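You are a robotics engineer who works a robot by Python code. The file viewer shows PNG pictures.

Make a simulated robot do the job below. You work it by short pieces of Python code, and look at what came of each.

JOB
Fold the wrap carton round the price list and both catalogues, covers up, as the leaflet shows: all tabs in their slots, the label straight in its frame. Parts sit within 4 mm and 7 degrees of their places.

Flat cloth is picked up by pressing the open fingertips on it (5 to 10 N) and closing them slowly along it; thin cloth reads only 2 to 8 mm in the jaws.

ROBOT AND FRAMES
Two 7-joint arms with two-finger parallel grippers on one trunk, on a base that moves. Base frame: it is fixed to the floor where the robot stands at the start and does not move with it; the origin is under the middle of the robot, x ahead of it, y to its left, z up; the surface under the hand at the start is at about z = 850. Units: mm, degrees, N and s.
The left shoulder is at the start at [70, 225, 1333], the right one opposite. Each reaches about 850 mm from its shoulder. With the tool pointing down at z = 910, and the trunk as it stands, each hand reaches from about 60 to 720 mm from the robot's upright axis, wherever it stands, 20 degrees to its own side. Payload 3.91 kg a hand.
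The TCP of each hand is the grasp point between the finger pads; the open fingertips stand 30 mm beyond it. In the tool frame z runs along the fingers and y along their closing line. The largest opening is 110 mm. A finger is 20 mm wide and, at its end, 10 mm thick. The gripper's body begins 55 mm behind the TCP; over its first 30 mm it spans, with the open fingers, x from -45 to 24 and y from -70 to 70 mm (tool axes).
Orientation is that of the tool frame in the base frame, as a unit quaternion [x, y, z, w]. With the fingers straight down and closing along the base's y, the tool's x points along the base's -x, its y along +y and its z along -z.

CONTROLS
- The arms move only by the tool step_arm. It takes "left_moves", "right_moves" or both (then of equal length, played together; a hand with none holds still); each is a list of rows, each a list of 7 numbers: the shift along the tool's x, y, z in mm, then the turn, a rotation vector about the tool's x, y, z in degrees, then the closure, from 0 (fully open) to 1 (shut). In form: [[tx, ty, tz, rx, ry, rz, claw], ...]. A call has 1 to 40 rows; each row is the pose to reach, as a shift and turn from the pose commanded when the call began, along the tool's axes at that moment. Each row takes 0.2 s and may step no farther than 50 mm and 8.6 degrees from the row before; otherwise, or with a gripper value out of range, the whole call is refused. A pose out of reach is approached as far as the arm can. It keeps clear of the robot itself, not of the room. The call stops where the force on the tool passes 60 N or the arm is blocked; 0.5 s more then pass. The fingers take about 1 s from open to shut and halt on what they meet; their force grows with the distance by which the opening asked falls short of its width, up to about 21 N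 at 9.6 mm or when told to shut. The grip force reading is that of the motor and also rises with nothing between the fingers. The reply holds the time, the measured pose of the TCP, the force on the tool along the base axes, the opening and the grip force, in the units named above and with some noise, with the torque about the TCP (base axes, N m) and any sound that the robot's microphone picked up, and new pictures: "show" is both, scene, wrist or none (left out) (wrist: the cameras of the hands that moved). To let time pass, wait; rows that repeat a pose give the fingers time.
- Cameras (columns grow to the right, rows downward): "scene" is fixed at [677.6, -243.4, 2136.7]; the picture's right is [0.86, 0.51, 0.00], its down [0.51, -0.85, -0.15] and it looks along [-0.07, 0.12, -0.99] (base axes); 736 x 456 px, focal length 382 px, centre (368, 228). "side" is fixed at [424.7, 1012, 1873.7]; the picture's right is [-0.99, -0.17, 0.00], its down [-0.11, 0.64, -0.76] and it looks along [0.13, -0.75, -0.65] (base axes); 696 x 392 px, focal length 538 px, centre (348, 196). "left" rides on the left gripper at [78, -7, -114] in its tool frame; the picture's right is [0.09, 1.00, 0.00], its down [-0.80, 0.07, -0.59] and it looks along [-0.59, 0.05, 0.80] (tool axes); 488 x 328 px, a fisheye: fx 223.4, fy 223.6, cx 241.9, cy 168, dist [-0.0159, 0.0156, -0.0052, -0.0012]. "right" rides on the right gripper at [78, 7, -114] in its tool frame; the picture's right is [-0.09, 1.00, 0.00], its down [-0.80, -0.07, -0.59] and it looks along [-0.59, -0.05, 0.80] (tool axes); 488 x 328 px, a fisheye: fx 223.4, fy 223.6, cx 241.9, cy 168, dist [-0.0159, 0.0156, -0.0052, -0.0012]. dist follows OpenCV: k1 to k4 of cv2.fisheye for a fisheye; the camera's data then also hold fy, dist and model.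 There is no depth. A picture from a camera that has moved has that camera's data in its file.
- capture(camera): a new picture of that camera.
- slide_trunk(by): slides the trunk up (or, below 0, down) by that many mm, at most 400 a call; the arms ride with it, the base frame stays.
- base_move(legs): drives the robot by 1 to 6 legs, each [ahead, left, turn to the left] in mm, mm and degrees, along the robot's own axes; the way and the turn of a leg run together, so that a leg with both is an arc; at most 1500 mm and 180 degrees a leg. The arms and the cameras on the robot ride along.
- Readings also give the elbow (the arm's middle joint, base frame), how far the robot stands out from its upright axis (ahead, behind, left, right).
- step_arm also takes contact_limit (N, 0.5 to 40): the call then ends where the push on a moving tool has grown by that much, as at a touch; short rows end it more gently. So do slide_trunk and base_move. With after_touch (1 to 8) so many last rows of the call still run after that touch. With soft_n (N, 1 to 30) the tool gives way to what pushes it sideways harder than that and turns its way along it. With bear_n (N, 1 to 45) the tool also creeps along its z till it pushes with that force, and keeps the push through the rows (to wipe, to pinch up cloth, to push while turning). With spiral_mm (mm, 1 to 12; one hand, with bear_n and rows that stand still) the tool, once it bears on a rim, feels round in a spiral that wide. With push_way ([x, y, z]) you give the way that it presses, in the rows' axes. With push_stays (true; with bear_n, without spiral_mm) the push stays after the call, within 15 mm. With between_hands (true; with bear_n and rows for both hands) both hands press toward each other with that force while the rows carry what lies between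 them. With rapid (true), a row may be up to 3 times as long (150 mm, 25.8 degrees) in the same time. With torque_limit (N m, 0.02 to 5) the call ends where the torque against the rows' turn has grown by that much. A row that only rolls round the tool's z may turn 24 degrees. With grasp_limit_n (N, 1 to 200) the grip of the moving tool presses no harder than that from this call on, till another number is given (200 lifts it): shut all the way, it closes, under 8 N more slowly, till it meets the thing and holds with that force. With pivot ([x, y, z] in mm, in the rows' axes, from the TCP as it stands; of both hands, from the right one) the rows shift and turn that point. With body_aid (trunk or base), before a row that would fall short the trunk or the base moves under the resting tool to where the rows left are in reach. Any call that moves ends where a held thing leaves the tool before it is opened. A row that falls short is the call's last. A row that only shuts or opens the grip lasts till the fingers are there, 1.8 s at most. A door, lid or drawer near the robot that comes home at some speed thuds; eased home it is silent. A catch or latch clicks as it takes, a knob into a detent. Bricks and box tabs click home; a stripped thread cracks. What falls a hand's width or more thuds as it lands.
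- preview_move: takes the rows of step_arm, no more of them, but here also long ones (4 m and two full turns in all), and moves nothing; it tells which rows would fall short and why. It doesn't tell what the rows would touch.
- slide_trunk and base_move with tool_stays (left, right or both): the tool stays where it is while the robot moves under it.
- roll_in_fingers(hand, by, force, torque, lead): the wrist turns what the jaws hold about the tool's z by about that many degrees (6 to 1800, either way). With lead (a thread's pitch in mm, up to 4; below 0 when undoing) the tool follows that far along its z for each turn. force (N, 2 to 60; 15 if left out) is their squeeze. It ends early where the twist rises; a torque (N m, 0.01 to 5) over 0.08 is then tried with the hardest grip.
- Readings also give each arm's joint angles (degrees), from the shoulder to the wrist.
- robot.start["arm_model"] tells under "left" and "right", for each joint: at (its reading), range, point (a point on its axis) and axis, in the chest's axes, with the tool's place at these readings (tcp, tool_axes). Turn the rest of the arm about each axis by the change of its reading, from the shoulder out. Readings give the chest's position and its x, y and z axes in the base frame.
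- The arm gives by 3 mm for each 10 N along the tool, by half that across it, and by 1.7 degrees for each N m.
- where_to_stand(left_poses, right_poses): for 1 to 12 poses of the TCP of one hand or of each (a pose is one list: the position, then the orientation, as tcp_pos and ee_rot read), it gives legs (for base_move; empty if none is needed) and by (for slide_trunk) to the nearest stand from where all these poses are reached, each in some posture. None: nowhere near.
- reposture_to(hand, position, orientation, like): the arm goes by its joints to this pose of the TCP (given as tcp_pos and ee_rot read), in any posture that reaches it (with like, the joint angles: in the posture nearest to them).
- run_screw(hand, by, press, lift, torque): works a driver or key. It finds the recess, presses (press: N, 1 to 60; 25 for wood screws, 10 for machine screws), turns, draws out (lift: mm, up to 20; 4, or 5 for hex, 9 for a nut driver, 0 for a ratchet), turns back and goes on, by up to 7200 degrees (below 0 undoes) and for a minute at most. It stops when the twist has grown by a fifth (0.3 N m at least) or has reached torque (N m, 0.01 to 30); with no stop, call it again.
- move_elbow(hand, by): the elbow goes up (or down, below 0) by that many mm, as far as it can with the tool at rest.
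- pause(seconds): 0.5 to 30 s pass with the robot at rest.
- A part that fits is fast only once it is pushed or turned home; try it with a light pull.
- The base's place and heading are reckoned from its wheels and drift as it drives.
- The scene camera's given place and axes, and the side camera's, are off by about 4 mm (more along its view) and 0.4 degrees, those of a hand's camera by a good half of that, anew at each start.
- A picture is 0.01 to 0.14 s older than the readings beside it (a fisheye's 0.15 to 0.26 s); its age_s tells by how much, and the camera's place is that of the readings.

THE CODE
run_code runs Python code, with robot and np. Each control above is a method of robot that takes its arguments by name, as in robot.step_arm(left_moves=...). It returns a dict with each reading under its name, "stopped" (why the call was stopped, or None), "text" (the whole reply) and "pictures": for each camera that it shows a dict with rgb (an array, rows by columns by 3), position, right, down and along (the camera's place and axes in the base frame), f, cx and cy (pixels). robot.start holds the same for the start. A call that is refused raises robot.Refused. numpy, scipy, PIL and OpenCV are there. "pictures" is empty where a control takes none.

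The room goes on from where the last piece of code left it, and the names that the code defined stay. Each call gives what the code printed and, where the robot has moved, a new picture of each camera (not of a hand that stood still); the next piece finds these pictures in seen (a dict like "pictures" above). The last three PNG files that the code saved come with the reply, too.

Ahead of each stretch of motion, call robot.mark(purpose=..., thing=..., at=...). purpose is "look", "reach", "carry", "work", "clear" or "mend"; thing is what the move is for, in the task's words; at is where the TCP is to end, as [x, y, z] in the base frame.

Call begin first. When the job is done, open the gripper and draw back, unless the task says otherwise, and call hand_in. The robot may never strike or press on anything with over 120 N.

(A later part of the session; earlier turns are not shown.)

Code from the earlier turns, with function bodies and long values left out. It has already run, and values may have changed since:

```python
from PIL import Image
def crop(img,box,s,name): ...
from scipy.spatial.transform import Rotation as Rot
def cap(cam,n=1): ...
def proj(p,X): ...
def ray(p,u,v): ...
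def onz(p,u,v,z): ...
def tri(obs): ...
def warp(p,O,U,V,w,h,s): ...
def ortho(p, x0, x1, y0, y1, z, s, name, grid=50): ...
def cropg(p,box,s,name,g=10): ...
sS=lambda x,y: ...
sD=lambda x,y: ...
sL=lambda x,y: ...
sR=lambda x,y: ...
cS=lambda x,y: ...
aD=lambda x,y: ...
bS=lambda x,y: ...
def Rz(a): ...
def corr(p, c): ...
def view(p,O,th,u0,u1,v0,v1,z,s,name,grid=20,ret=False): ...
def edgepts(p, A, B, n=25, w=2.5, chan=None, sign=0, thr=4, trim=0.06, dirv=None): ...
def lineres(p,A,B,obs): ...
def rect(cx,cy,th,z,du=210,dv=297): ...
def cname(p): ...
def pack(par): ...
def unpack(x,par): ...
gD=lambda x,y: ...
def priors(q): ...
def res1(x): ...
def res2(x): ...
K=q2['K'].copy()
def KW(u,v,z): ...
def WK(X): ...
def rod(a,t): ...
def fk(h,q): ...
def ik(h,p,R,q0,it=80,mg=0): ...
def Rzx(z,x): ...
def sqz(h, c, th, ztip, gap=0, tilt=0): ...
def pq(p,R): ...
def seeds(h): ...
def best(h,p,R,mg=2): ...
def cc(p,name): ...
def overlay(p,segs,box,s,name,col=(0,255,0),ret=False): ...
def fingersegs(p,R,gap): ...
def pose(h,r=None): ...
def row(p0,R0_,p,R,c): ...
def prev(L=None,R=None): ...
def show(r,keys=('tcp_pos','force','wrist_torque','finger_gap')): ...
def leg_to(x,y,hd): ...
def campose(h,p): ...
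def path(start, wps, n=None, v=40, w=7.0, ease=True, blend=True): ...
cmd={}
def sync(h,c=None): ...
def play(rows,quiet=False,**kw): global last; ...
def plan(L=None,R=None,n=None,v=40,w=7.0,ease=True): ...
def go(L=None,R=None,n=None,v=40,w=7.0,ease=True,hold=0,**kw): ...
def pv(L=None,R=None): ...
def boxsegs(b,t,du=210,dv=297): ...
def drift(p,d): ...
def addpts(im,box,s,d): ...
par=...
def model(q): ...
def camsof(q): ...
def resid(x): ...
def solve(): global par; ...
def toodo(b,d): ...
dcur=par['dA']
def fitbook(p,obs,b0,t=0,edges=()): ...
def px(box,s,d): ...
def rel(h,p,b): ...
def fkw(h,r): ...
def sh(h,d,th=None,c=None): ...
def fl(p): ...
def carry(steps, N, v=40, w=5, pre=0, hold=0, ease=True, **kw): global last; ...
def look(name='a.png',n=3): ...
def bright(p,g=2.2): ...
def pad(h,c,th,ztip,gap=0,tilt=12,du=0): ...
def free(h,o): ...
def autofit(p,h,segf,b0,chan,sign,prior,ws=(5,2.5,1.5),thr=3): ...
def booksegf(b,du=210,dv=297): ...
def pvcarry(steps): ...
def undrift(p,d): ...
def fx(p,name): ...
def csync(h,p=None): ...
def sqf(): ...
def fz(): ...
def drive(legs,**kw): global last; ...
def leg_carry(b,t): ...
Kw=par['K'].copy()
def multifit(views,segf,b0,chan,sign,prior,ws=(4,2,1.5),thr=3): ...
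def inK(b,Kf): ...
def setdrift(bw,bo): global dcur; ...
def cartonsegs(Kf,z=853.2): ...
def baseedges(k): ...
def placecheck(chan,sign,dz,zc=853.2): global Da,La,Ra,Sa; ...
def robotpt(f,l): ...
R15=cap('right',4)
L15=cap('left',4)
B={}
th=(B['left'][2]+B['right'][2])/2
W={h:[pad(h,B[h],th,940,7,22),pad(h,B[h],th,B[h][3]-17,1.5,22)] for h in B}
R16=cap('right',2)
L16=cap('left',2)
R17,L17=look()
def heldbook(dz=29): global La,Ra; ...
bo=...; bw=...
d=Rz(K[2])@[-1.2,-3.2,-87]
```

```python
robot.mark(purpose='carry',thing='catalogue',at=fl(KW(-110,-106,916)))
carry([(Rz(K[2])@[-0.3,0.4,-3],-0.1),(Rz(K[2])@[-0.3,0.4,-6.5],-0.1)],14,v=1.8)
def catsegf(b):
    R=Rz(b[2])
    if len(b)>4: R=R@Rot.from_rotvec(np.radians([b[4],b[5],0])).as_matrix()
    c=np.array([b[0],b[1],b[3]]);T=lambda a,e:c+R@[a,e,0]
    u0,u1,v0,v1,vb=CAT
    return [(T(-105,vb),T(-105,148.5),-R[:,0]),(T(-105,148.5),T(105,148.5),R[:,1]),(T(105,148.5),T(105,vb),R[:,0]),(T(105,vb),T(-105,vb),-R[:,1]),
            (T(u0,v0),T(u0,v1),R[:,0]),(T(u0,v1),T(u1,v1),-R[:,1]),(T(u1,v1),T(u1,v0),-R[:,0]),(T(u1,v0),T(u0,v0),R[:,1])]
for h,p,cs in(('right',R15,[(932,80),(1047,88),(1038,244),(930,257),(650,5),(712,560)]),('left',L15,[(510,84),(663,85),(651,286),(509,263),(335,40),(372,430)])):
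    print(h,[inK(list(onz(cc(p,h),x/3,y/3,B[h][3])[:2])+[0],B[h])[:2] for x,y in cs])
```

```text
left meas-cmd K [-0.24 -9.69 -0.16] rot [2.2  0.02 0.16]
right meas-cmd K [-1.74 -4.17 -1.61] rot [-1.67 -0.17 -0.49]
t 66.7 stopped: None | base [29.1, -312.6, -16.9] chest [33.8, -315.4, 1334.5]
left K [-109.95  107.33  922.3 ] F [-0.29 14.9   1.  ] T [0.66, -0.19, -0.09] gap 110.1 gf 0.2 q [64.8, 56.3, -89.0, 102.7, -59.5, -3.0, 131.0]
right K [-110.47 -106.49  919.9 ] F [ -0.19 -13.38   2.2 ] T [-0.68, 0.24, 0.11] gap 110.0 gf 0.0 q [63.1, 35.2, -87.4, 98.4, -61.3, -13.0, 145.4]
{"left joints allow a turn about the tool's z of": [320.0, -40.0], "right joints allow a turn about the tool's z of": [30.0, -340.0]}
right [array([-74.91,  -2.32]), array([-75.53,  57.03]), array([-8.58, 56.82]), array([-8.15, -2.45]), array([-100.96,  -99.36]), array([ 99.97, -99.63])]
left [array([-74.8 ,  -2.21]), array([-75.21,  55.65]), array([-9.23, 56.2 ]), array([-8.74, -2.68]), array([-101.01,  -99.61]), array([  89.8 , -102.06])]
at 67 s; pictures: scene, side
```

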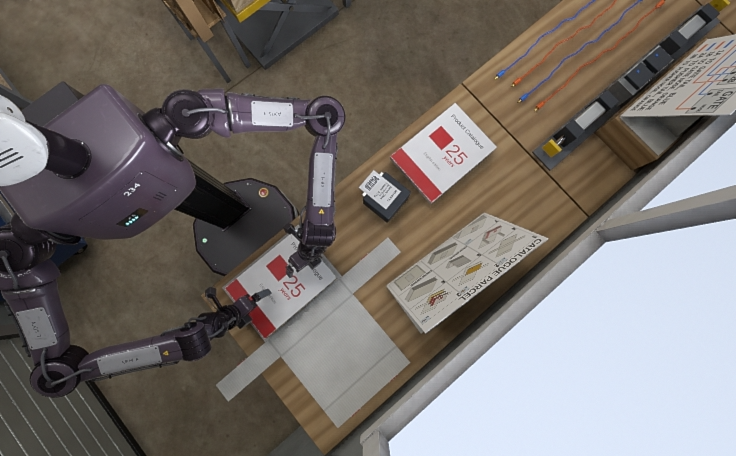

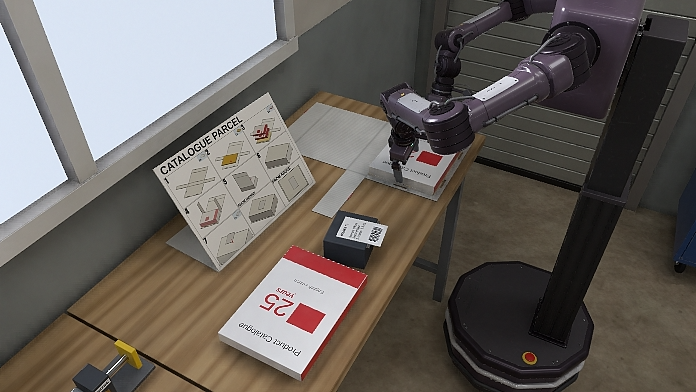

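```python
CAT=[-75.0,-8.7,-2.4,56.4,-99.5]
def catfit(p,h,b0,prior=(5,5,2,3)):
    b,n,e=autofit(cc(p,h),h,catsegf,b0,[-.3,.7,.6],-1,prior,ws=(5,2.5,1.5));return b,n,round(e,2)
def catcheck(z,name='b.png'):
    global Ra,La
    Ra=cap('right',3);La=cap('left',3);t=KW(-109.5,0,0);ims=[];out=[]
    for h,p in(('right',Ra),('left',La)):
        b,n,e=catfit(p,h,[t[0],t[1],K[2],z])
        k,n2,e2=autofit(cc(p,h),h,baseedges,[K[0],K[1],K[2],854],[0,.3,.7],-1,[3,3,1,1],ws=(3.5,2,1.5))
        print(h,'book',b,n,e,'carton',k,n2,round(e2,2),'rel',inK(b,k));out.append(inK(b,k))
        ims.append(overlay(cc(p,h),cartonsegs(k,k[3])+[s[:2] for s in catsegf(b)],(0,0,488,230),3,'',ret=True))
    Image.fromarray(np.vstack(ims)).save(name);return np.mean(out,0)
e=catcheck(889.5,'a.png');print(e)
if abs(e[1])<1.2 and abs(e[0]+109.5)<2.2:
    csync('left',La);csync('right',Ra)
    cmd['left']=sh('left',[0,-5,0]);cmd['right']=sh('right',[0,5,0])
    c,hd=robotpt(460,0)
    W={h:pad(h,c,hd,948,10,22) for h in cmd}
    if pv([W['left']],[W['right']]):
        robot.mark(purpose='clear',thing='catalogue',at=fl(W['right'][0]))
        rows={}
        for h,sg in(('left',1),('right',-1)):
            a=[sh(h,[0,sg*3,0.7]),sh(h,[0,sg*7,1.5]),sh(h,[0,sg*12,6]),sh(h,[0,sg*15,26])];rows[h]=a+path(a[-1],[W[h]],4)
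        play(rows)
        print(catcheck(889.5))
        C1o=toodo(par['C1'],dcur)
        leg=leg_carry([c[0],c[1],hd],C1o);leg[1]+=6;print(leg)
        robot.mark(purpose='reach',thing='second catalogue',at=fl(pad('right',C1o,C1o[2],948,10,22)[0]))
        drive([leg])
```

```text
right book [ 460.25 -371.22  -17.6   892.33] [13, 25, 7, 20, 8, 9, 8, 9] 0.1 carton [ 562.92 -403.32  -17.48  857.61] [7, 5, 5, 0, 2, 12, 1, 0, 0, 0] 0.11 rel [-107.56   -0.22   -0.12]
left book [ 458.58 -371.77  -17.53  892.06] [8, 16, 0, 27, 8, 9, 8, 9] 0.16 carton [ 564.01 -405.36  -17.47  854.45] [12, 2, 0, 0, 0, 13, 6, 3, 0, 4] 0.09 rel [-110.65    0.38   -0.06]
[-109.11    0.08   -0.09]
every row is in reach
left meas-cmd K [ 1.24 -3.79 -0.12] rot [ 0.44  0.05 -0.08]
right meas-cmd K [-0.33 -1.32 -1.62] rot [-0.05 -0.1  -0.7 ]
t 68.8 stopped: None | base [29.1, -312.6, -16.9] chest [34.2, -315.3, 1333.8]
left K [-78.54  47.51 996.3 ] F [-0.42 -0.34 -0.2 ] T [-0.01, 0.01, 0.01] gap 110.0 gf 0.1 q [71.4, 48.4, -82.9, 102.8, -68.6, -0.3, 141.3]
right K [ -77.74 -187.5   994.8 ] F [ 0.33 -1.37 -0.5 ] T [0.02, 0.01, 0.03] gap 110.0 gf 0.0 q [68.9, 47.9, -80.3, 102.8, -69.2, -1.7, 140.9]
{"left joints allow a turn about the tool's z of": [330.0, -30.0], "right joints allow a turn about the tool's z of": [30.0, -330.0]}
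right book [ 459.19 -371.3   -17.63  891.49] [0, 28, 18, 24, 8, 9, 8, 9] 0.14 carton [ 566.51 -404.35  -17.33  852.75] [7, 7, 3, 11, 7, 7, 10, 10, 2, 0] 0.14 rel [-112.29   -0.41   -0.3 ]
left book [ 458.33 -370.36  -17.62  891.94] [0, 21, 28, 21, 0, 9, 8, 8] 0.17 carton [ 564.62 -404.19  -17.37  854.25] [8, 6, 6, 11, 9, 0, 0, 8, 11, 9] 0.1 rel [-111.54    0.56   -0.25]
[-111.92    0.07   -0.28]
to stand [-552.8   696.77    0.  ]
[-12.394285666084844, 774.8516211702599, -0.874168912820636]
t 73.4 stopped: None | base [246.7, 404.5, -17.8] chest [250.0, 404.8, 1335.5]
left K [-86.87 793.32 995.8 ] F [-0.91  0.55 -0.4 ] T [0.01, 0.0, 0.02] gap 110.0 gf 0.0 q [71.3, 48.4, -82.9, 102.9, -68.6, -0.3, 141.3]
right K [-90.52 559.12 993.8 ] F [ 0.36  0.53 -1.2 ] T [0.0, -0.03, -0.01] gap 110.0 gf 0.2 q [68.9, 48.0, -80.3, 102.8, -69.3, -1.7, 141.0]
stand K [-546.34  677.3     0.  ] -0.32586381649580076
at 73 s; pictures: scene, right, left, side, a.png, b.png
```

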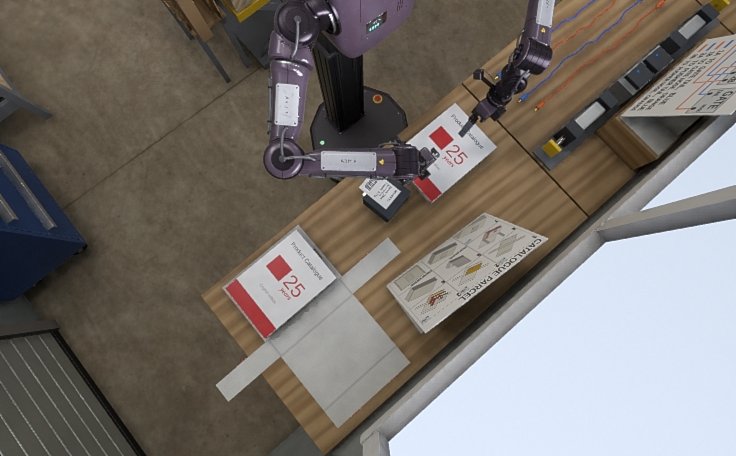

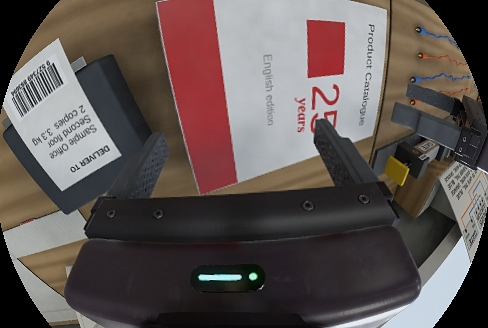

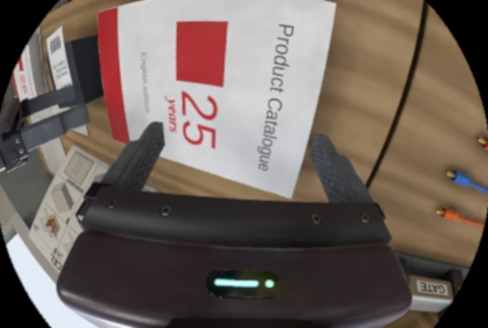

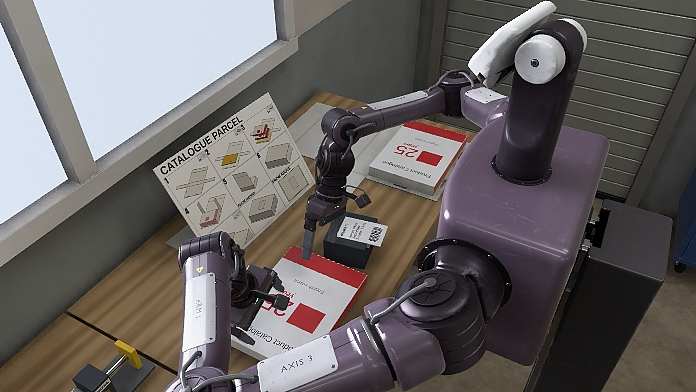

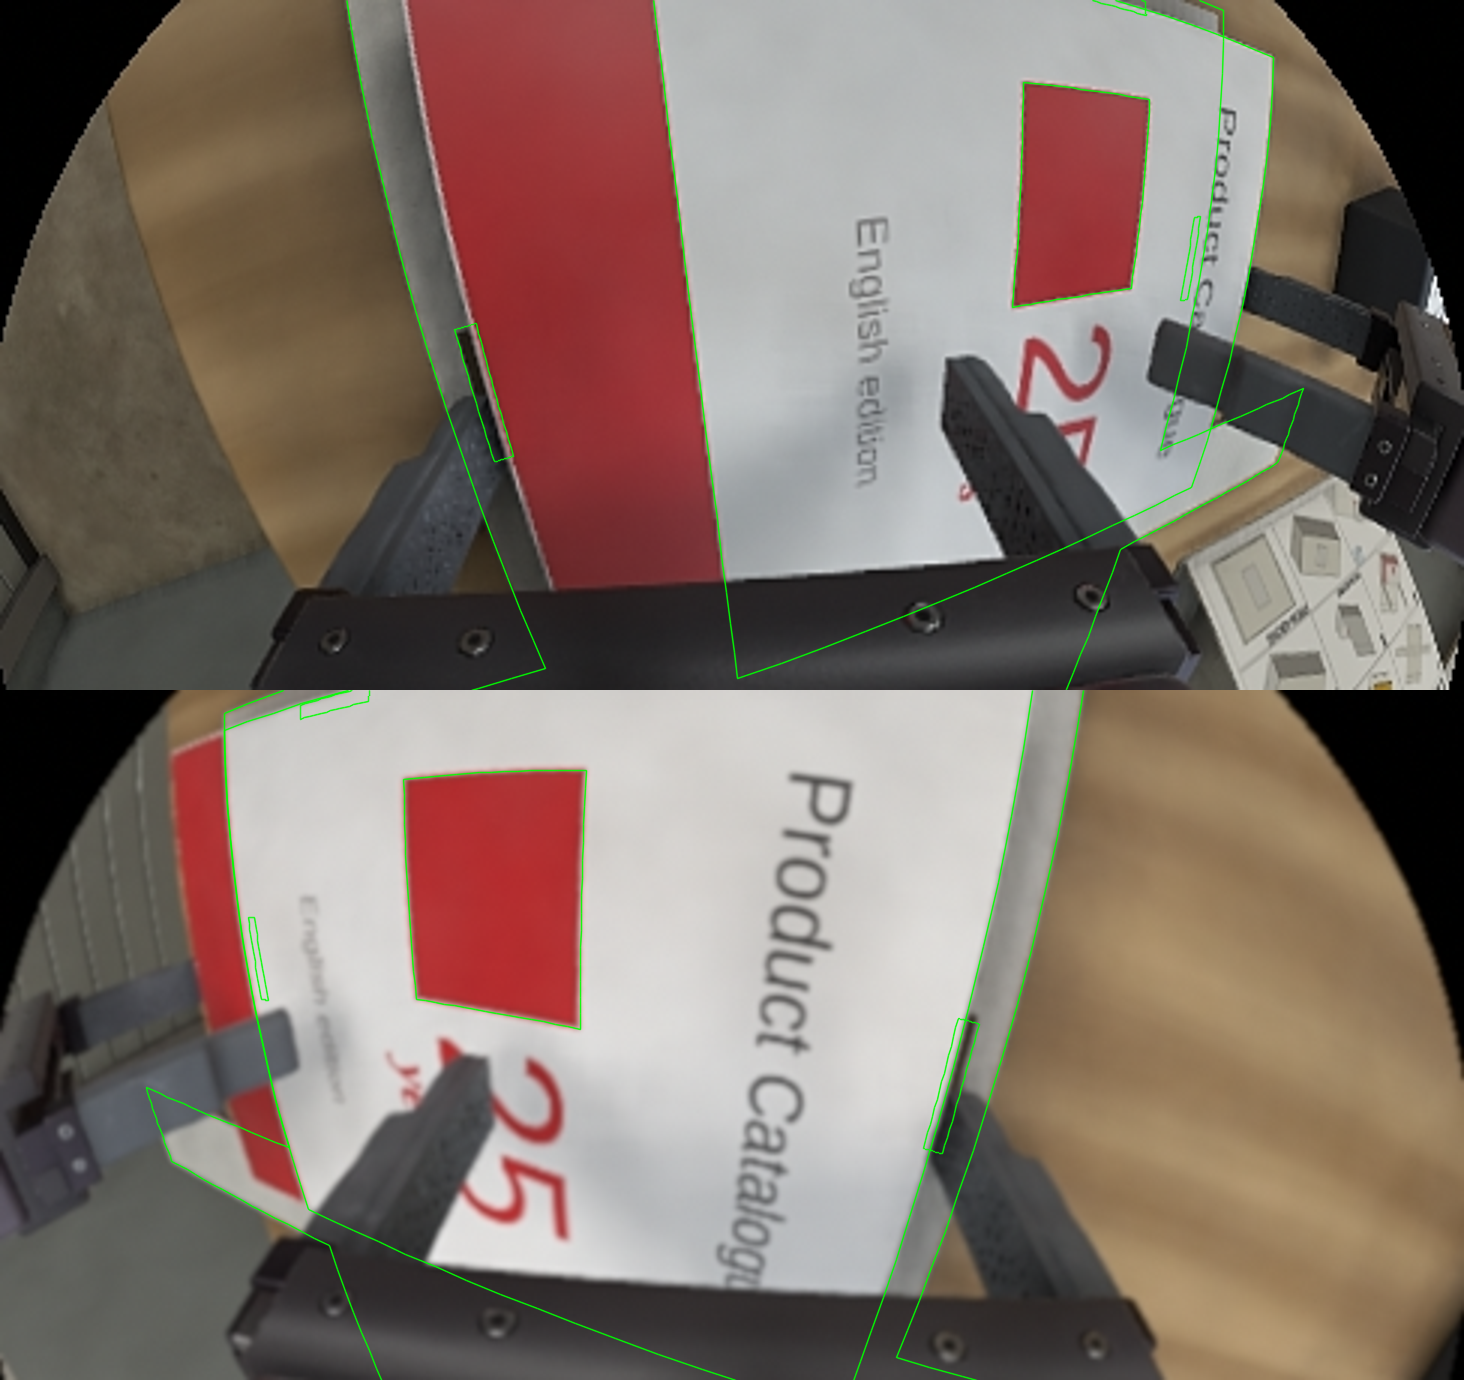

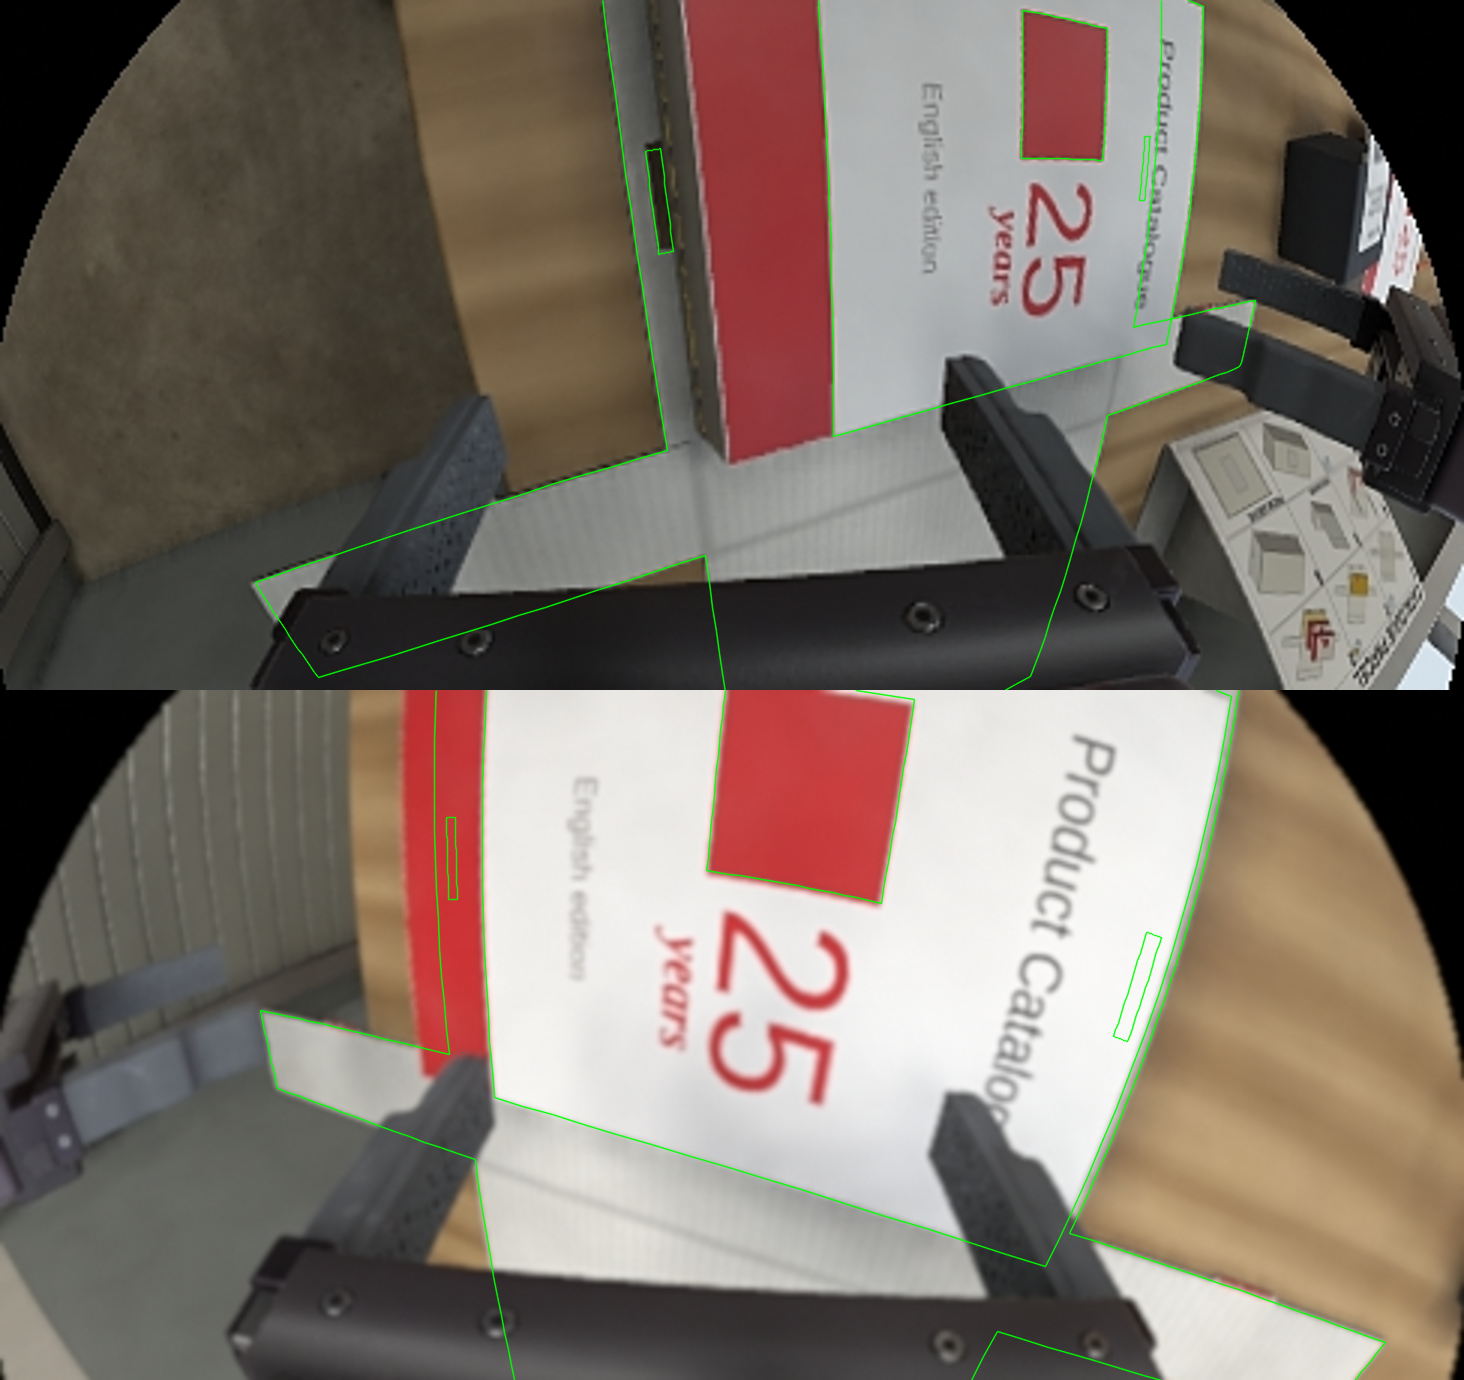

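```python
R18=cap('right',4);L18=cap('left',4)
ims=[];B={}
for h,p,o in(('right',R18,{'nr':(155,1),'nl':(390,11),'fr':(200,194)}),('left',L18,{'nl':(336,3),'nr':(98,11),'fl':(291,197)})):
    b,e=fitbook(cc(p,h),{k:np.array(v,float) for k,v in o.items()},list(C1o)+[904]);print(b,e)
    B[h],n,e=catfit(p,h,list(b[:3])+[904]);print(h,B[h],n,e,campose(h,p)[0]-cmd[h][0])
setdrift(par['C1'],(B['left']+B['right'])/2)
view(cc(R18,'right'),B['right'][:2],B['right'][2],-110,70,-330,-130,926,6,'a.png',10)
```

```text
[679.58 275.19 -18.09 905.36] 2.230327558252384
right [679.29 274.35 -17.89 904.46] [8, 29, 21, 29, 8, 9, 8, 9] 0.11 [-1.57  4.9  -0.98]
[679.5  274.25 -17.9  901.91] 0.21629489620198683
left [680.42 274.5  -17.78 904.73] [3, 22, 18, 25, 8, 9, 8, 9] 0.21 [0.27 0.88 0.15]
drift [-14.37   4.92  -0.71] K [ 559.18 -415.64  -17.53  853.53]
at 73 s; pictures: a.png
```

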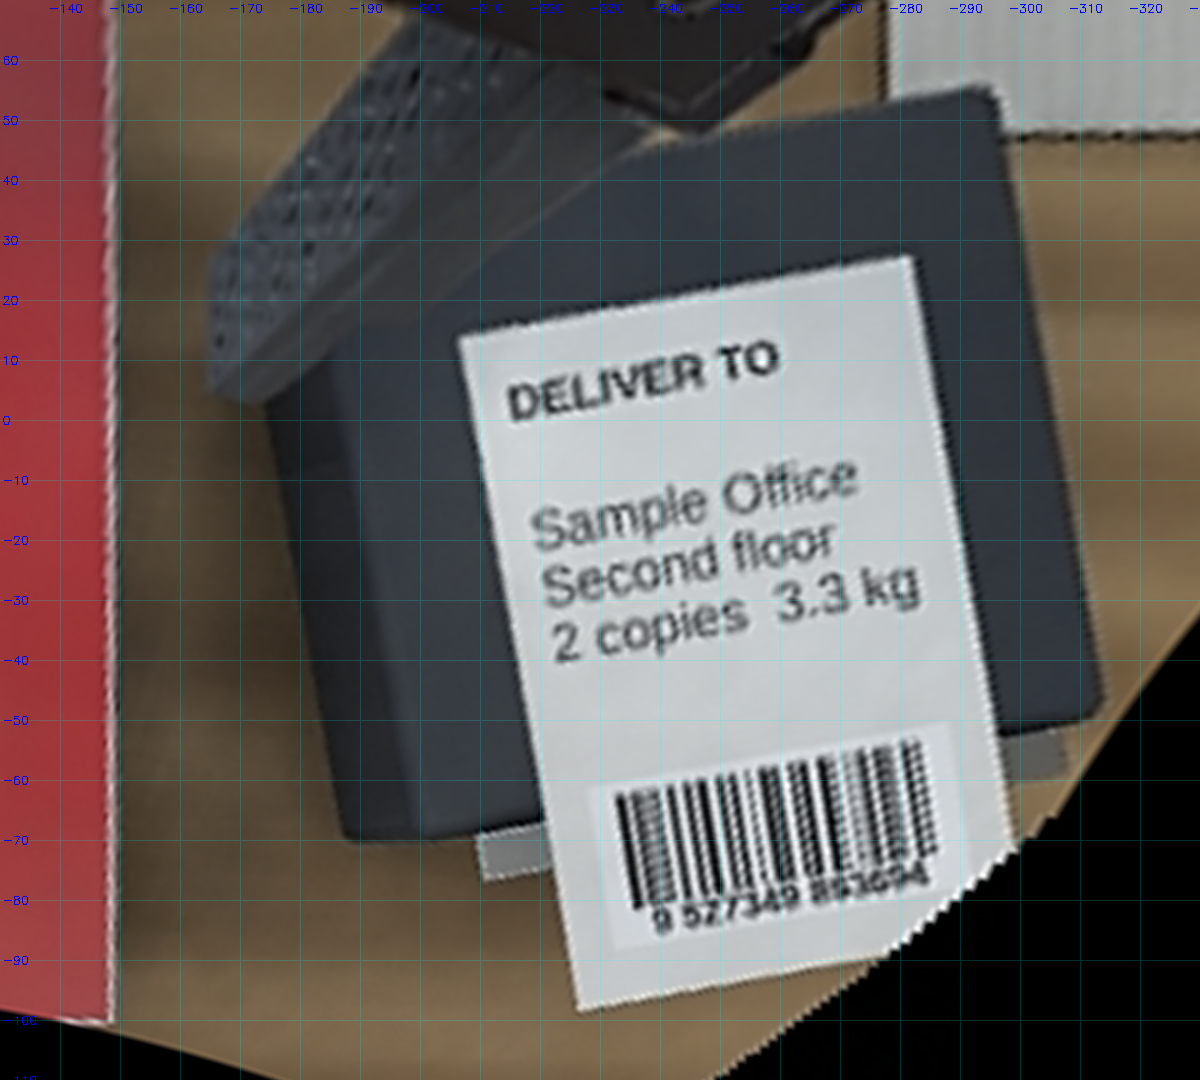

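```python
csync('left',L18);csync('right',R18)
th=(B['left'][2]+B['right'][2])/2
W={h:[pad(h,B[h],th,938,6,21),pad(h,B[h],th,908,4,20),pad(h,B[h],th,B[h][3]-14,1.8,20)] for h in B}
robot.mark(purpose='reach',thing='second catalogue',at=fl(W['right'][-1][0]))
go(W['left'],W['right'],v=15)
carry([([0,0,0],0)],30,hold=4,ease=False)
if sqf()[0]>20:
    robot.mark(purpose='carry',thing='second catalogue',at=fl(sh('right',[0,0,78])[0]))
    carry([([0,0,78],0)],30,v=9)
    print('weight',fz())
def heldbook(dz=29):
    global Ra,La
    Ra=cap('right',3);La=cap('left',3);pl=campose('left',La)[0];pr=campose('right',Ra)[0];c=(pl+pr)/2;a=np.degrees(np.arctan2(pr[0]-pl[0],pl[1]-pr[1]));o=[]
    for h,p in(('left',La),('right',Ra)):
        r=catfit(p,h,[c[0],c[1],a,c[2]-dz,0,0],[4,4,1.5,3,1,1]);print(h,r);o.append(r[0])
    print('mid',c,a);return np.mean(o,0)
bo=heldbook(31)
```

```text
left meas-cmd K [-2.49  1.37 -0.34] rot [ 0.49  0.31 -0.08]
right meas-cmd K [-0.25 -1.03  0.33] rot [ 0.09 -0.14 -0.54]
t 75.1 stopped: None | base [246.7, 404.6, -17.8] chest [251.0, 405.1, 1335.2]
left K [-94.21 804.84 937.4 ] F [-0.08  1.23  0.1 ] T [0.01, 0.01, 0.01] gap 110.0 gf 0.0 q [65.9, 45.8, -86.1, 98.6, -63.8, -5.5, 137.4]
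right K [-94.14 584.21 937.8 ] F [-0.16 -0.16  1.  ] T [-0.03, -0.02, -0.05] gap 110.0 gf 0.0 q [64.0, 43.4, -83.6, 97.8, -64.6, -7.3, 138.0]
{"left joints allow a turn about the tool's z of": [330.0, -40.0], "right joints allow a turn about the tool's z of": [40.0, -330.0]}
left meas-cmd K [-2.61 -4.54 -2.94] rot [3.61 0.63 0.4 ]
right meas-cmd K [ 1.22  5.62 -3.07] rot [-2.98 -0.01 -0.57]
t 76.3 stopped: None | base [246.7, 404.5, -17.8] chest [251.3, 404.9, 1335.1]
left K [-94.34 798.93 934.8 ] F [ 0.64 28.52  0.3 ] T [1.15, -0.35, -0.11] gap 110.1 gf 0.5 q [66.6, 42.9, -86.4, 97.6, -66.6, -8.0, 140.1]
right K [-92.68 590.86 934.4 ] F [  0.05 -29.03  -1.2 ] T [-1.16, 0.31, 0.22] gap 110.1 gf 0.2 q [64.8, 40.5, -84.2, 96.5, -67.1, -9.8, 140.1]
{'left_mean force': [4.44, 15.3, 0.86], 'right_mean force': [-4.03, -16.14, -0.08], "left joints allow a turn about the tool's z of": [330.0, -40.0], "right joints allow a turn about the tool's z of": [40.0, -340.0]}
left meas-cmd K [-1.   -4.66 -6.04] rot [3.6  0.72 0.26]
right meas-cmd K [-0.11  5.52 -5.27] rot [-3.16  0.44 -0.6 ]
t 78.7 stopped: None | base [246.7, 404.5, -17.8] chest [251.6, 405.7, 1335.5]
left K [ -92.72  798.81 1009.7 ] F [ 0.86 30.47 -6.9 ] T [1.05, -0.31, -0.14] gap 110.1 gf 0.6 q [72.7, 44.7, -80.8, 104.3, -76.2, -3.6, 147.1]
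right K [ -94.01  590.76 1010.2 ] F [ -0.35 -30.42  -6.5 ] T [-1.07, 0.35, 0.18] gap 110.1 gf 0.2 q [70.7, 42.2, -78.5, 103.4, -76.9, -5.5, 147.8]
{"left joints allow a turn about the tool's z of": [330.0, -30.0], "right joints allow a turn about the tool's z of": [20.0, -340.0]}
weight -13.4
left (array([679.36, 275.66, -18.06, 979.41,   0.11,   0.14]), [9, 15, 0, 26, 8, 9, 8, 9], np.float64(0.11))
right (array([680.68, 275.53, -18.02, 981.  ,   0.14,   0.39]), [11, 23, 7, 19, 8, 9, 8, 9], np.float64(0.15))
mid [ 680.42  275.47 1010.58] -17.479536730489286
at 79 s; pictures: scene, right, left, side
```

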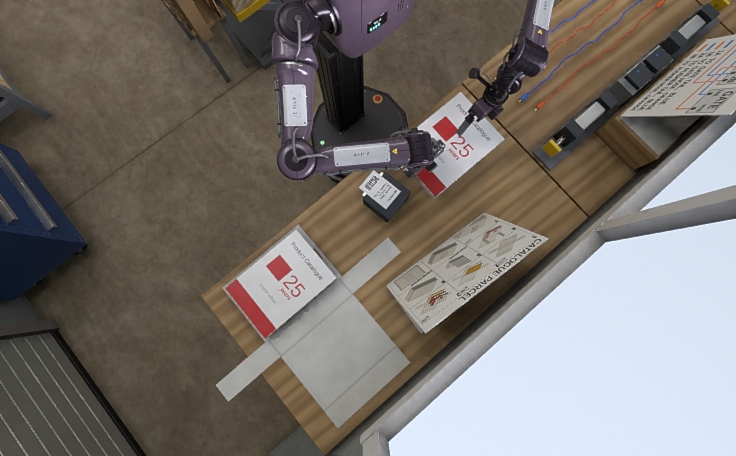

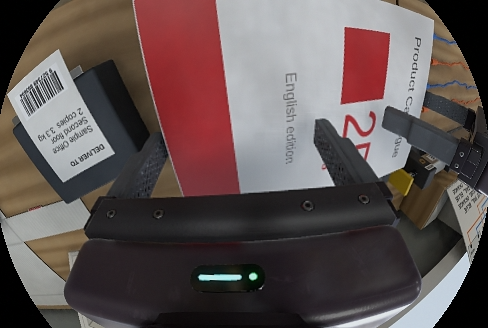

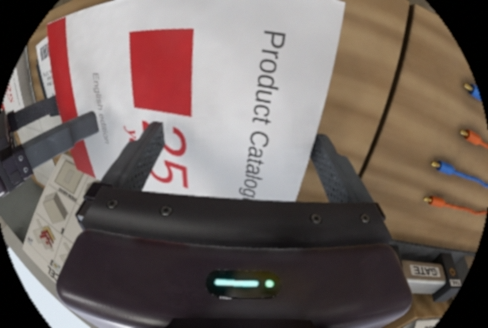

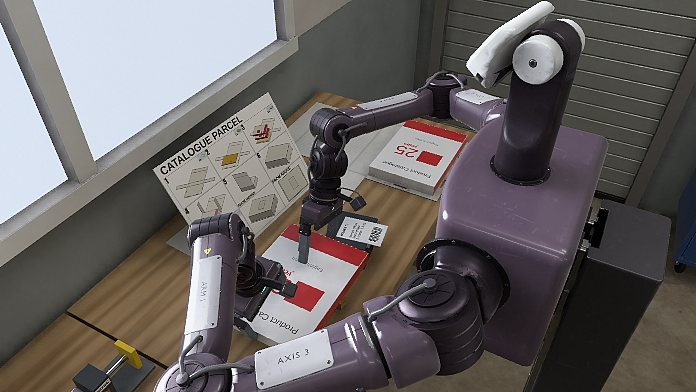

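```python
tg=KW(-110,-2,0);leg=leg_carry(bo,[tg[0],tg[1],K[2]]);print(leg)
robot.mark(purpose='carry',thing='second catalogue',at=fl(KW(-110,-105,950)))
drive([leg])
bo=heldbook(30.5);Sa=cap('scene',6);Da=cap('side',6)
def fixedcat(z):
    t=np.array([Kw[0],Kw[1],0])+Rz(Kw[2])@[-110,0,0]
    bw,n,e=multifit([(cc(Sa,'scene'),'s'),(cc(Da,'side'),'d')],catsegf,[t[0],t[1],Kw[2],z],[-.3,.7,.6],-1,[20,20,3,1],ws=(4,2.5,1.5));print('fixed',bw,n,e,inK(bw,Kw));return bw,e
bw,e=fixedcat(bo[3])
k=inK(bw,Kw)
if e<0.3 and abs(k[0]+110)<12 and abs(k[1])<12:
    setdrift(bw,bo)
    d=Rz(K[2])@[-109.7-k[0],-k[1],926-bo[3]]
    carry([(d,-k[2])],27,v=11)
    print(catcheck(926));Sa=cap('scene',6);Da=cap('side',6);fixedcat(926)
```

```text
to stand [-561.94  -13.62    0.  ]
[-16.74204746835249, -701.5352965640153, 0.5076437843735881]
t 83.0 stopped: None | base [18.2, -242.4, -17.4] chest [24.8, -244.5, 1334.7]
left K [-114.6   113.17 1009.4 ] F [-0.37 30.4  -7.  ] T [1.01, -0.29, -0.12] gap 110.1 gf 0.1 q [72.6, 44.8, -80.8, 104.3, -76.1, -3.6, 147.0]
right K [-113.49  -93.49 1009.  ] F [ -0.1  -30.55  -7.3 ] T [-1.0, 0.29, 0.14] gap 110.1 gf 0.0 q [70.7, 42.3, -78.5, 103.5, -76.9, -5.5, 147.9]
stand K [-568.04    2.22    0.  ] 0.13230750986256723
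left (array([ 454.1 , -370.62,  -17.74,  980.84,    0.03,    0.24]), [9, 15, 0, 26, 8, 9, 8, 9], np.float64(0.21))
right (array([ 454.3 , -371.21,  -17.59,  980.73,   -0.02,    0.39]), [12, 25, 7, 19, 8, 9, 8, 9], np.float64(0.11))
mid [ 454.58 -371.29 1010.91] -17.427980501469364
fixed [ 429.33 -379.68  -18.36  979.04] [[31, 9, 35, 28, 8, 4, 6, 9], [21, 27, 24, 12, 1, 5, 2, 2]] 0.2438735052092592 [-115.47   -2.04   -0.12]
drift [-20.36  -6.92  -0.7 ] K [ 564.91 -403.79  -17.55  853.53]
left meas-cmd K [ 1.36 -7.09 -4.05] rot [3.25 0.75 0.09]
right meas-cmd K [ 3.03  1.03 -5.78] rot [-2.69  0.3  -0.68]
t 84.7 stopped: None | base [18.1, -242.5, -17.4] chest [25.0, -245.8, 1334.8]
left K [-110.56  102.84  956.9 ] F [ 0.6 26.3 -6.8] T [0.86, -0.27, -0.13] gap 110.1 gf 0.0 q [67.4, 43.5, -83.4, 98.5, -69.9, -6.8, 140.7]
right K [-109.05 -107.28  954.9 ] F [ -0.84 -27.53  -5.8 ] T [-0.88, 0.28, 0.13] gap 110.1 gf 0.7 q [65.5, 40.5, -81.2, 97.5, -70.6, -8.8, 141.5]
{"left joints allow a turn about the tool's z of": [330.0, -30.0], "right joints allow a turn about the tool's z of": [30.0, -340.0]}
right book [ 459.32 -372.11  -17.61  924.87] [13, 21, 8, 19, 8, 9, 8, 9] 0.13 carton [ 575.67 -407.14  -17.46  851.01] [0, 4, 3, 0, 2, 13, 4, 0, 0, 0] 0.05 rel [-121.5    -1.49   -0.15]
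left book [ 458.61 -372.97  -17.6   925.98] [9, 16, 0, 26, 8, 9, 8, 9] 0.2 carton [ 561.1  -404.52  -17.53  855.31] [13, 3, 0, 3, 2, 0, 9, 0, 1, 0] 0.09 rel [-107.23   -0.78   -0.07]
[-114.37   -1.13   -0.11]
fixed [ 435.44 -380.71  -18.29  924.72] [[34, 16, 35, 26, 8, 6, 6, 9], [29, 25, 28, 11, 1, 2, 2, 1]] 0.23855636686973813 [-109.35   -1.1    -0.05]
at 85 s; pictures: scene, right, left, side, b.png
```

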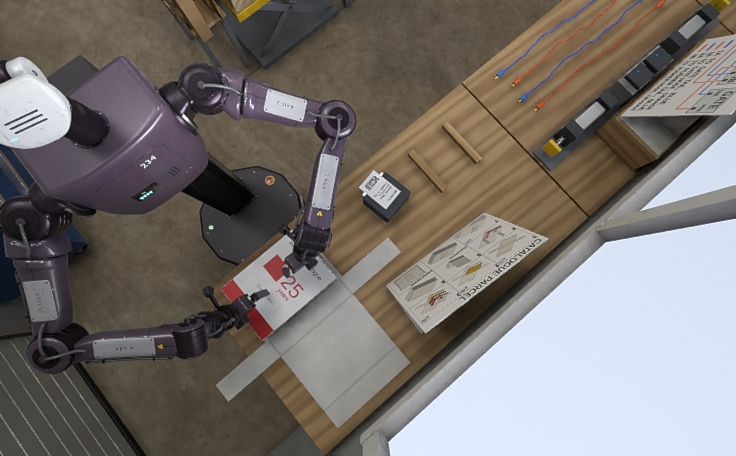

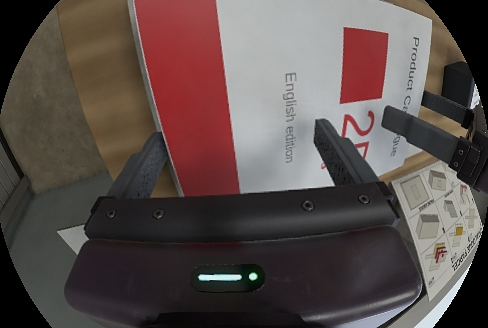

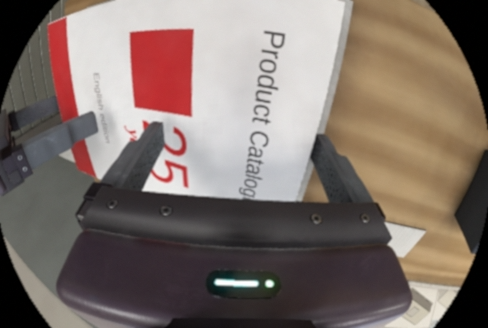

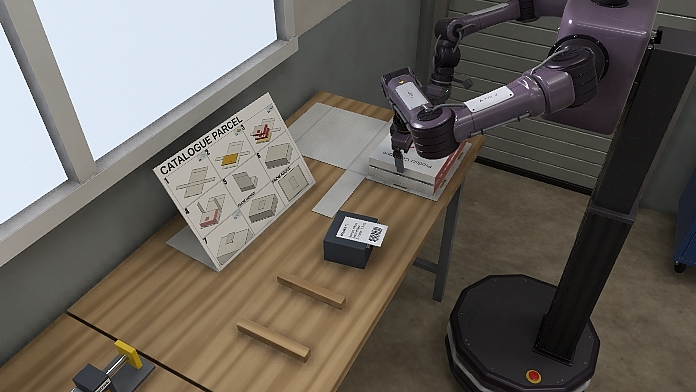

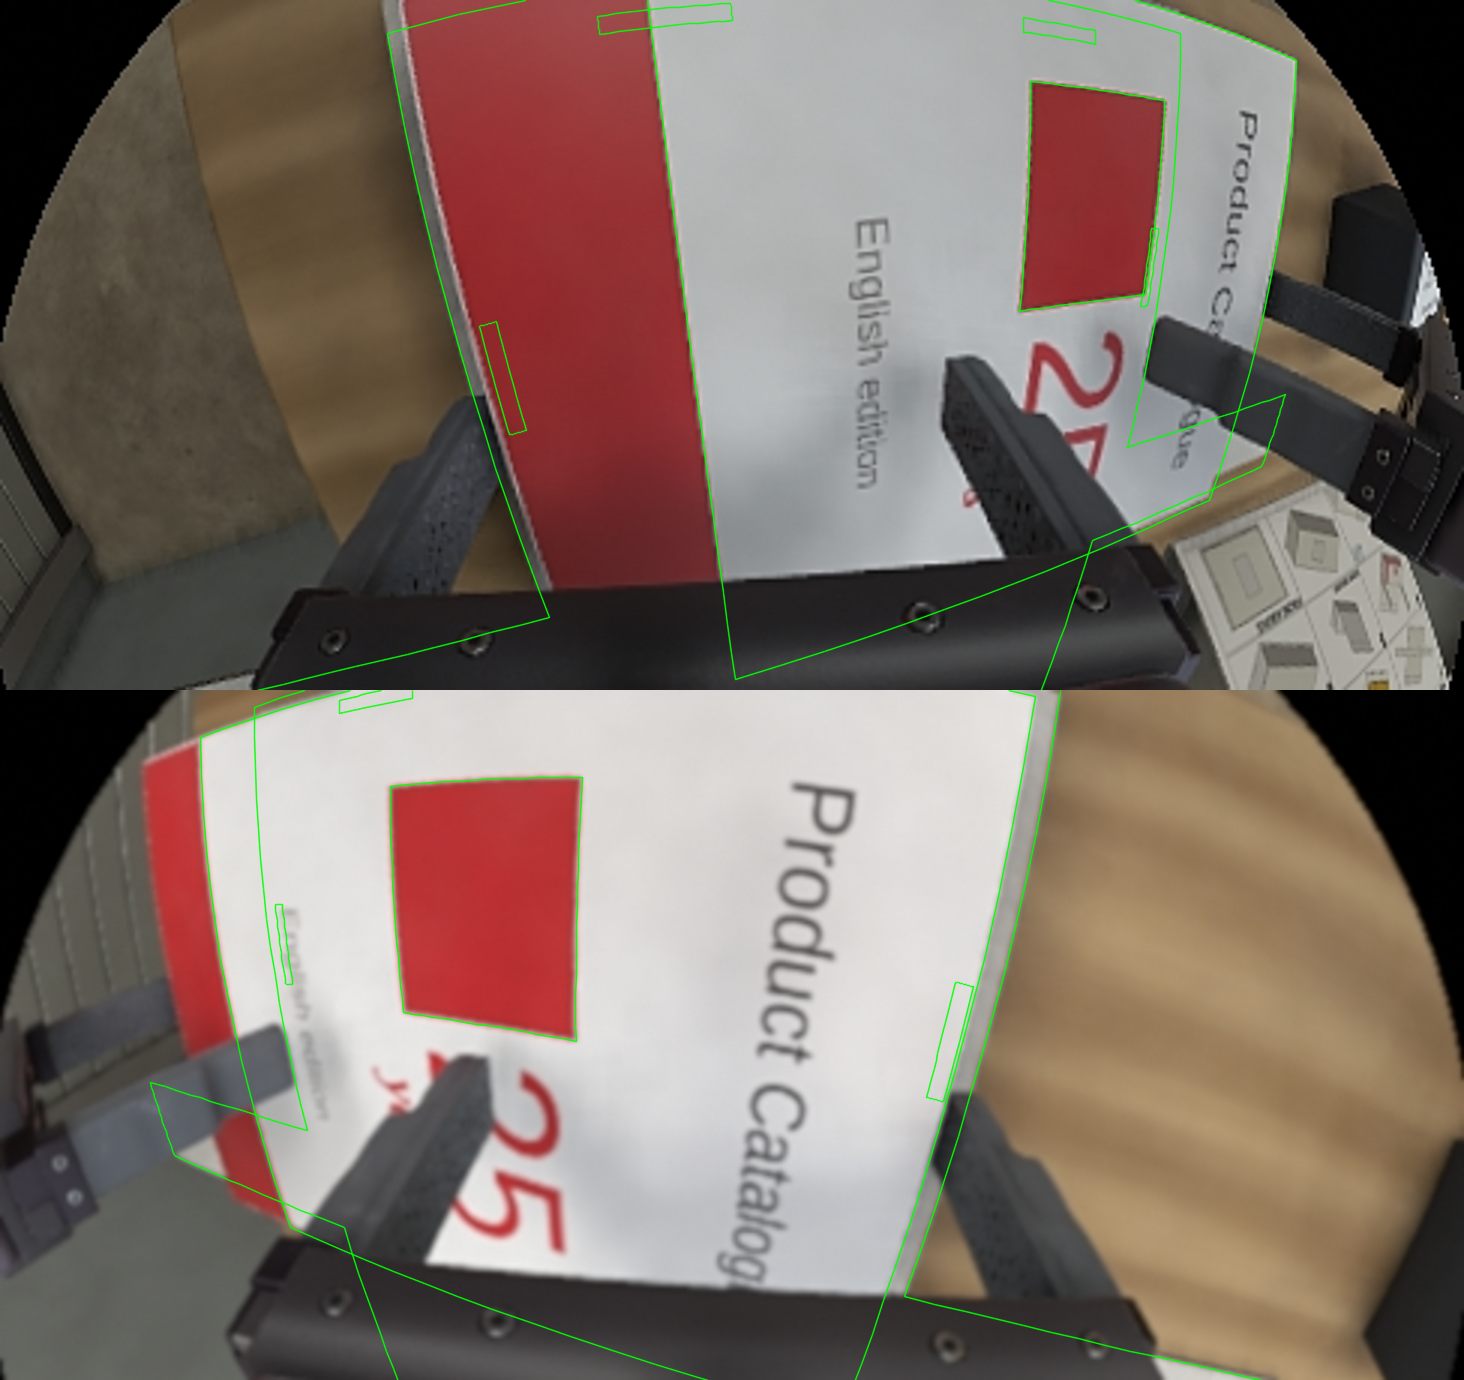

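```python
robot.mark(purpose='carry',thing='second catalogue',at=fl(KW(-110,-106,950)))
carry([(Rz(K[2])@[0,0.9,-3],0.05),(Rz(K[2])@[0,0.9,-7.8],0.05)],14,v=2.1)
print(catcheck(920));Sa=cap('scene',6);Da=cap('side',6);fixedcat(920)
overlay(cc(Da,'side'),[],(340,115,490,215),9,'a.png')
```

```text
left meas-cmd K [ 0.36 -7.5  -3.05] rot [ 2.15  0.33 -0.02]
right meas-cmd K [ 2.24  0.33 -2.78] rot [-1.38  0.12 -0.55]
t 86.0 stopped: None | base [18.1, -242.5, -17.4] chest [23.5, -245.7, 1335.7]
left K [-111.66  103.33  950.1 ] F [ 0.75 13.56  0.  ] T [0.55, -0.19, -0.03] gap 110.0 gf 0.5 q [66.2, 44.5, -83.2, 98.5, -68.1, -6.5, 139.1]
right K [-109.74 -107.08  950.1 ] F [  0.33 -13.64  -2.5 ] T [-0.49, 0.13, 0.15] gap 110.1 gf 0.2 q [64.5, 41.2, -81.1, 97.1, -68.8, -8.4, 139.8]
{"left joints allow a turn about the tool's z of": [330.0, -40.0], "right joints allow a turn about the tool's z of": [40.0, -340.0]}
right book [ 460.91 -370.28  -17.44  919.2 ] [13, 20, 7, 20, 8, 9, 8, 9] 0.11 carton [ 569.78 -403.87  -17.47  854.72] [0, 4, 4, 0, 3, 13, 3, 0, 0, 0] 0.03 rel [-113.94   -0.65    0.04]
left book [ 458.14 -370.94  -17.55  919.51] [9, 16, 0, 26, 8, 9, 8, 9] 0.18 carton [ 560.33 -403.51  -17.55  855.26] [12, 3, 0, 3, 1, 1, 6, 0, 2, 1] 0.11 rel [-107.26    0.24    0.01]
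[-110.6    -0.21    0.02]
fixed [ 434.97 -380.01  -18.24  918.57] [[34, 20, 35, 29, 8, 9, 6, 9], [18, 25, 22, 11, 2, 6, 2, 3]] 0.20233287849325188 [-110.01   -0.58    0.  ]
at 86 s; pictures: scene, right, left, side, b.png, a.png
```

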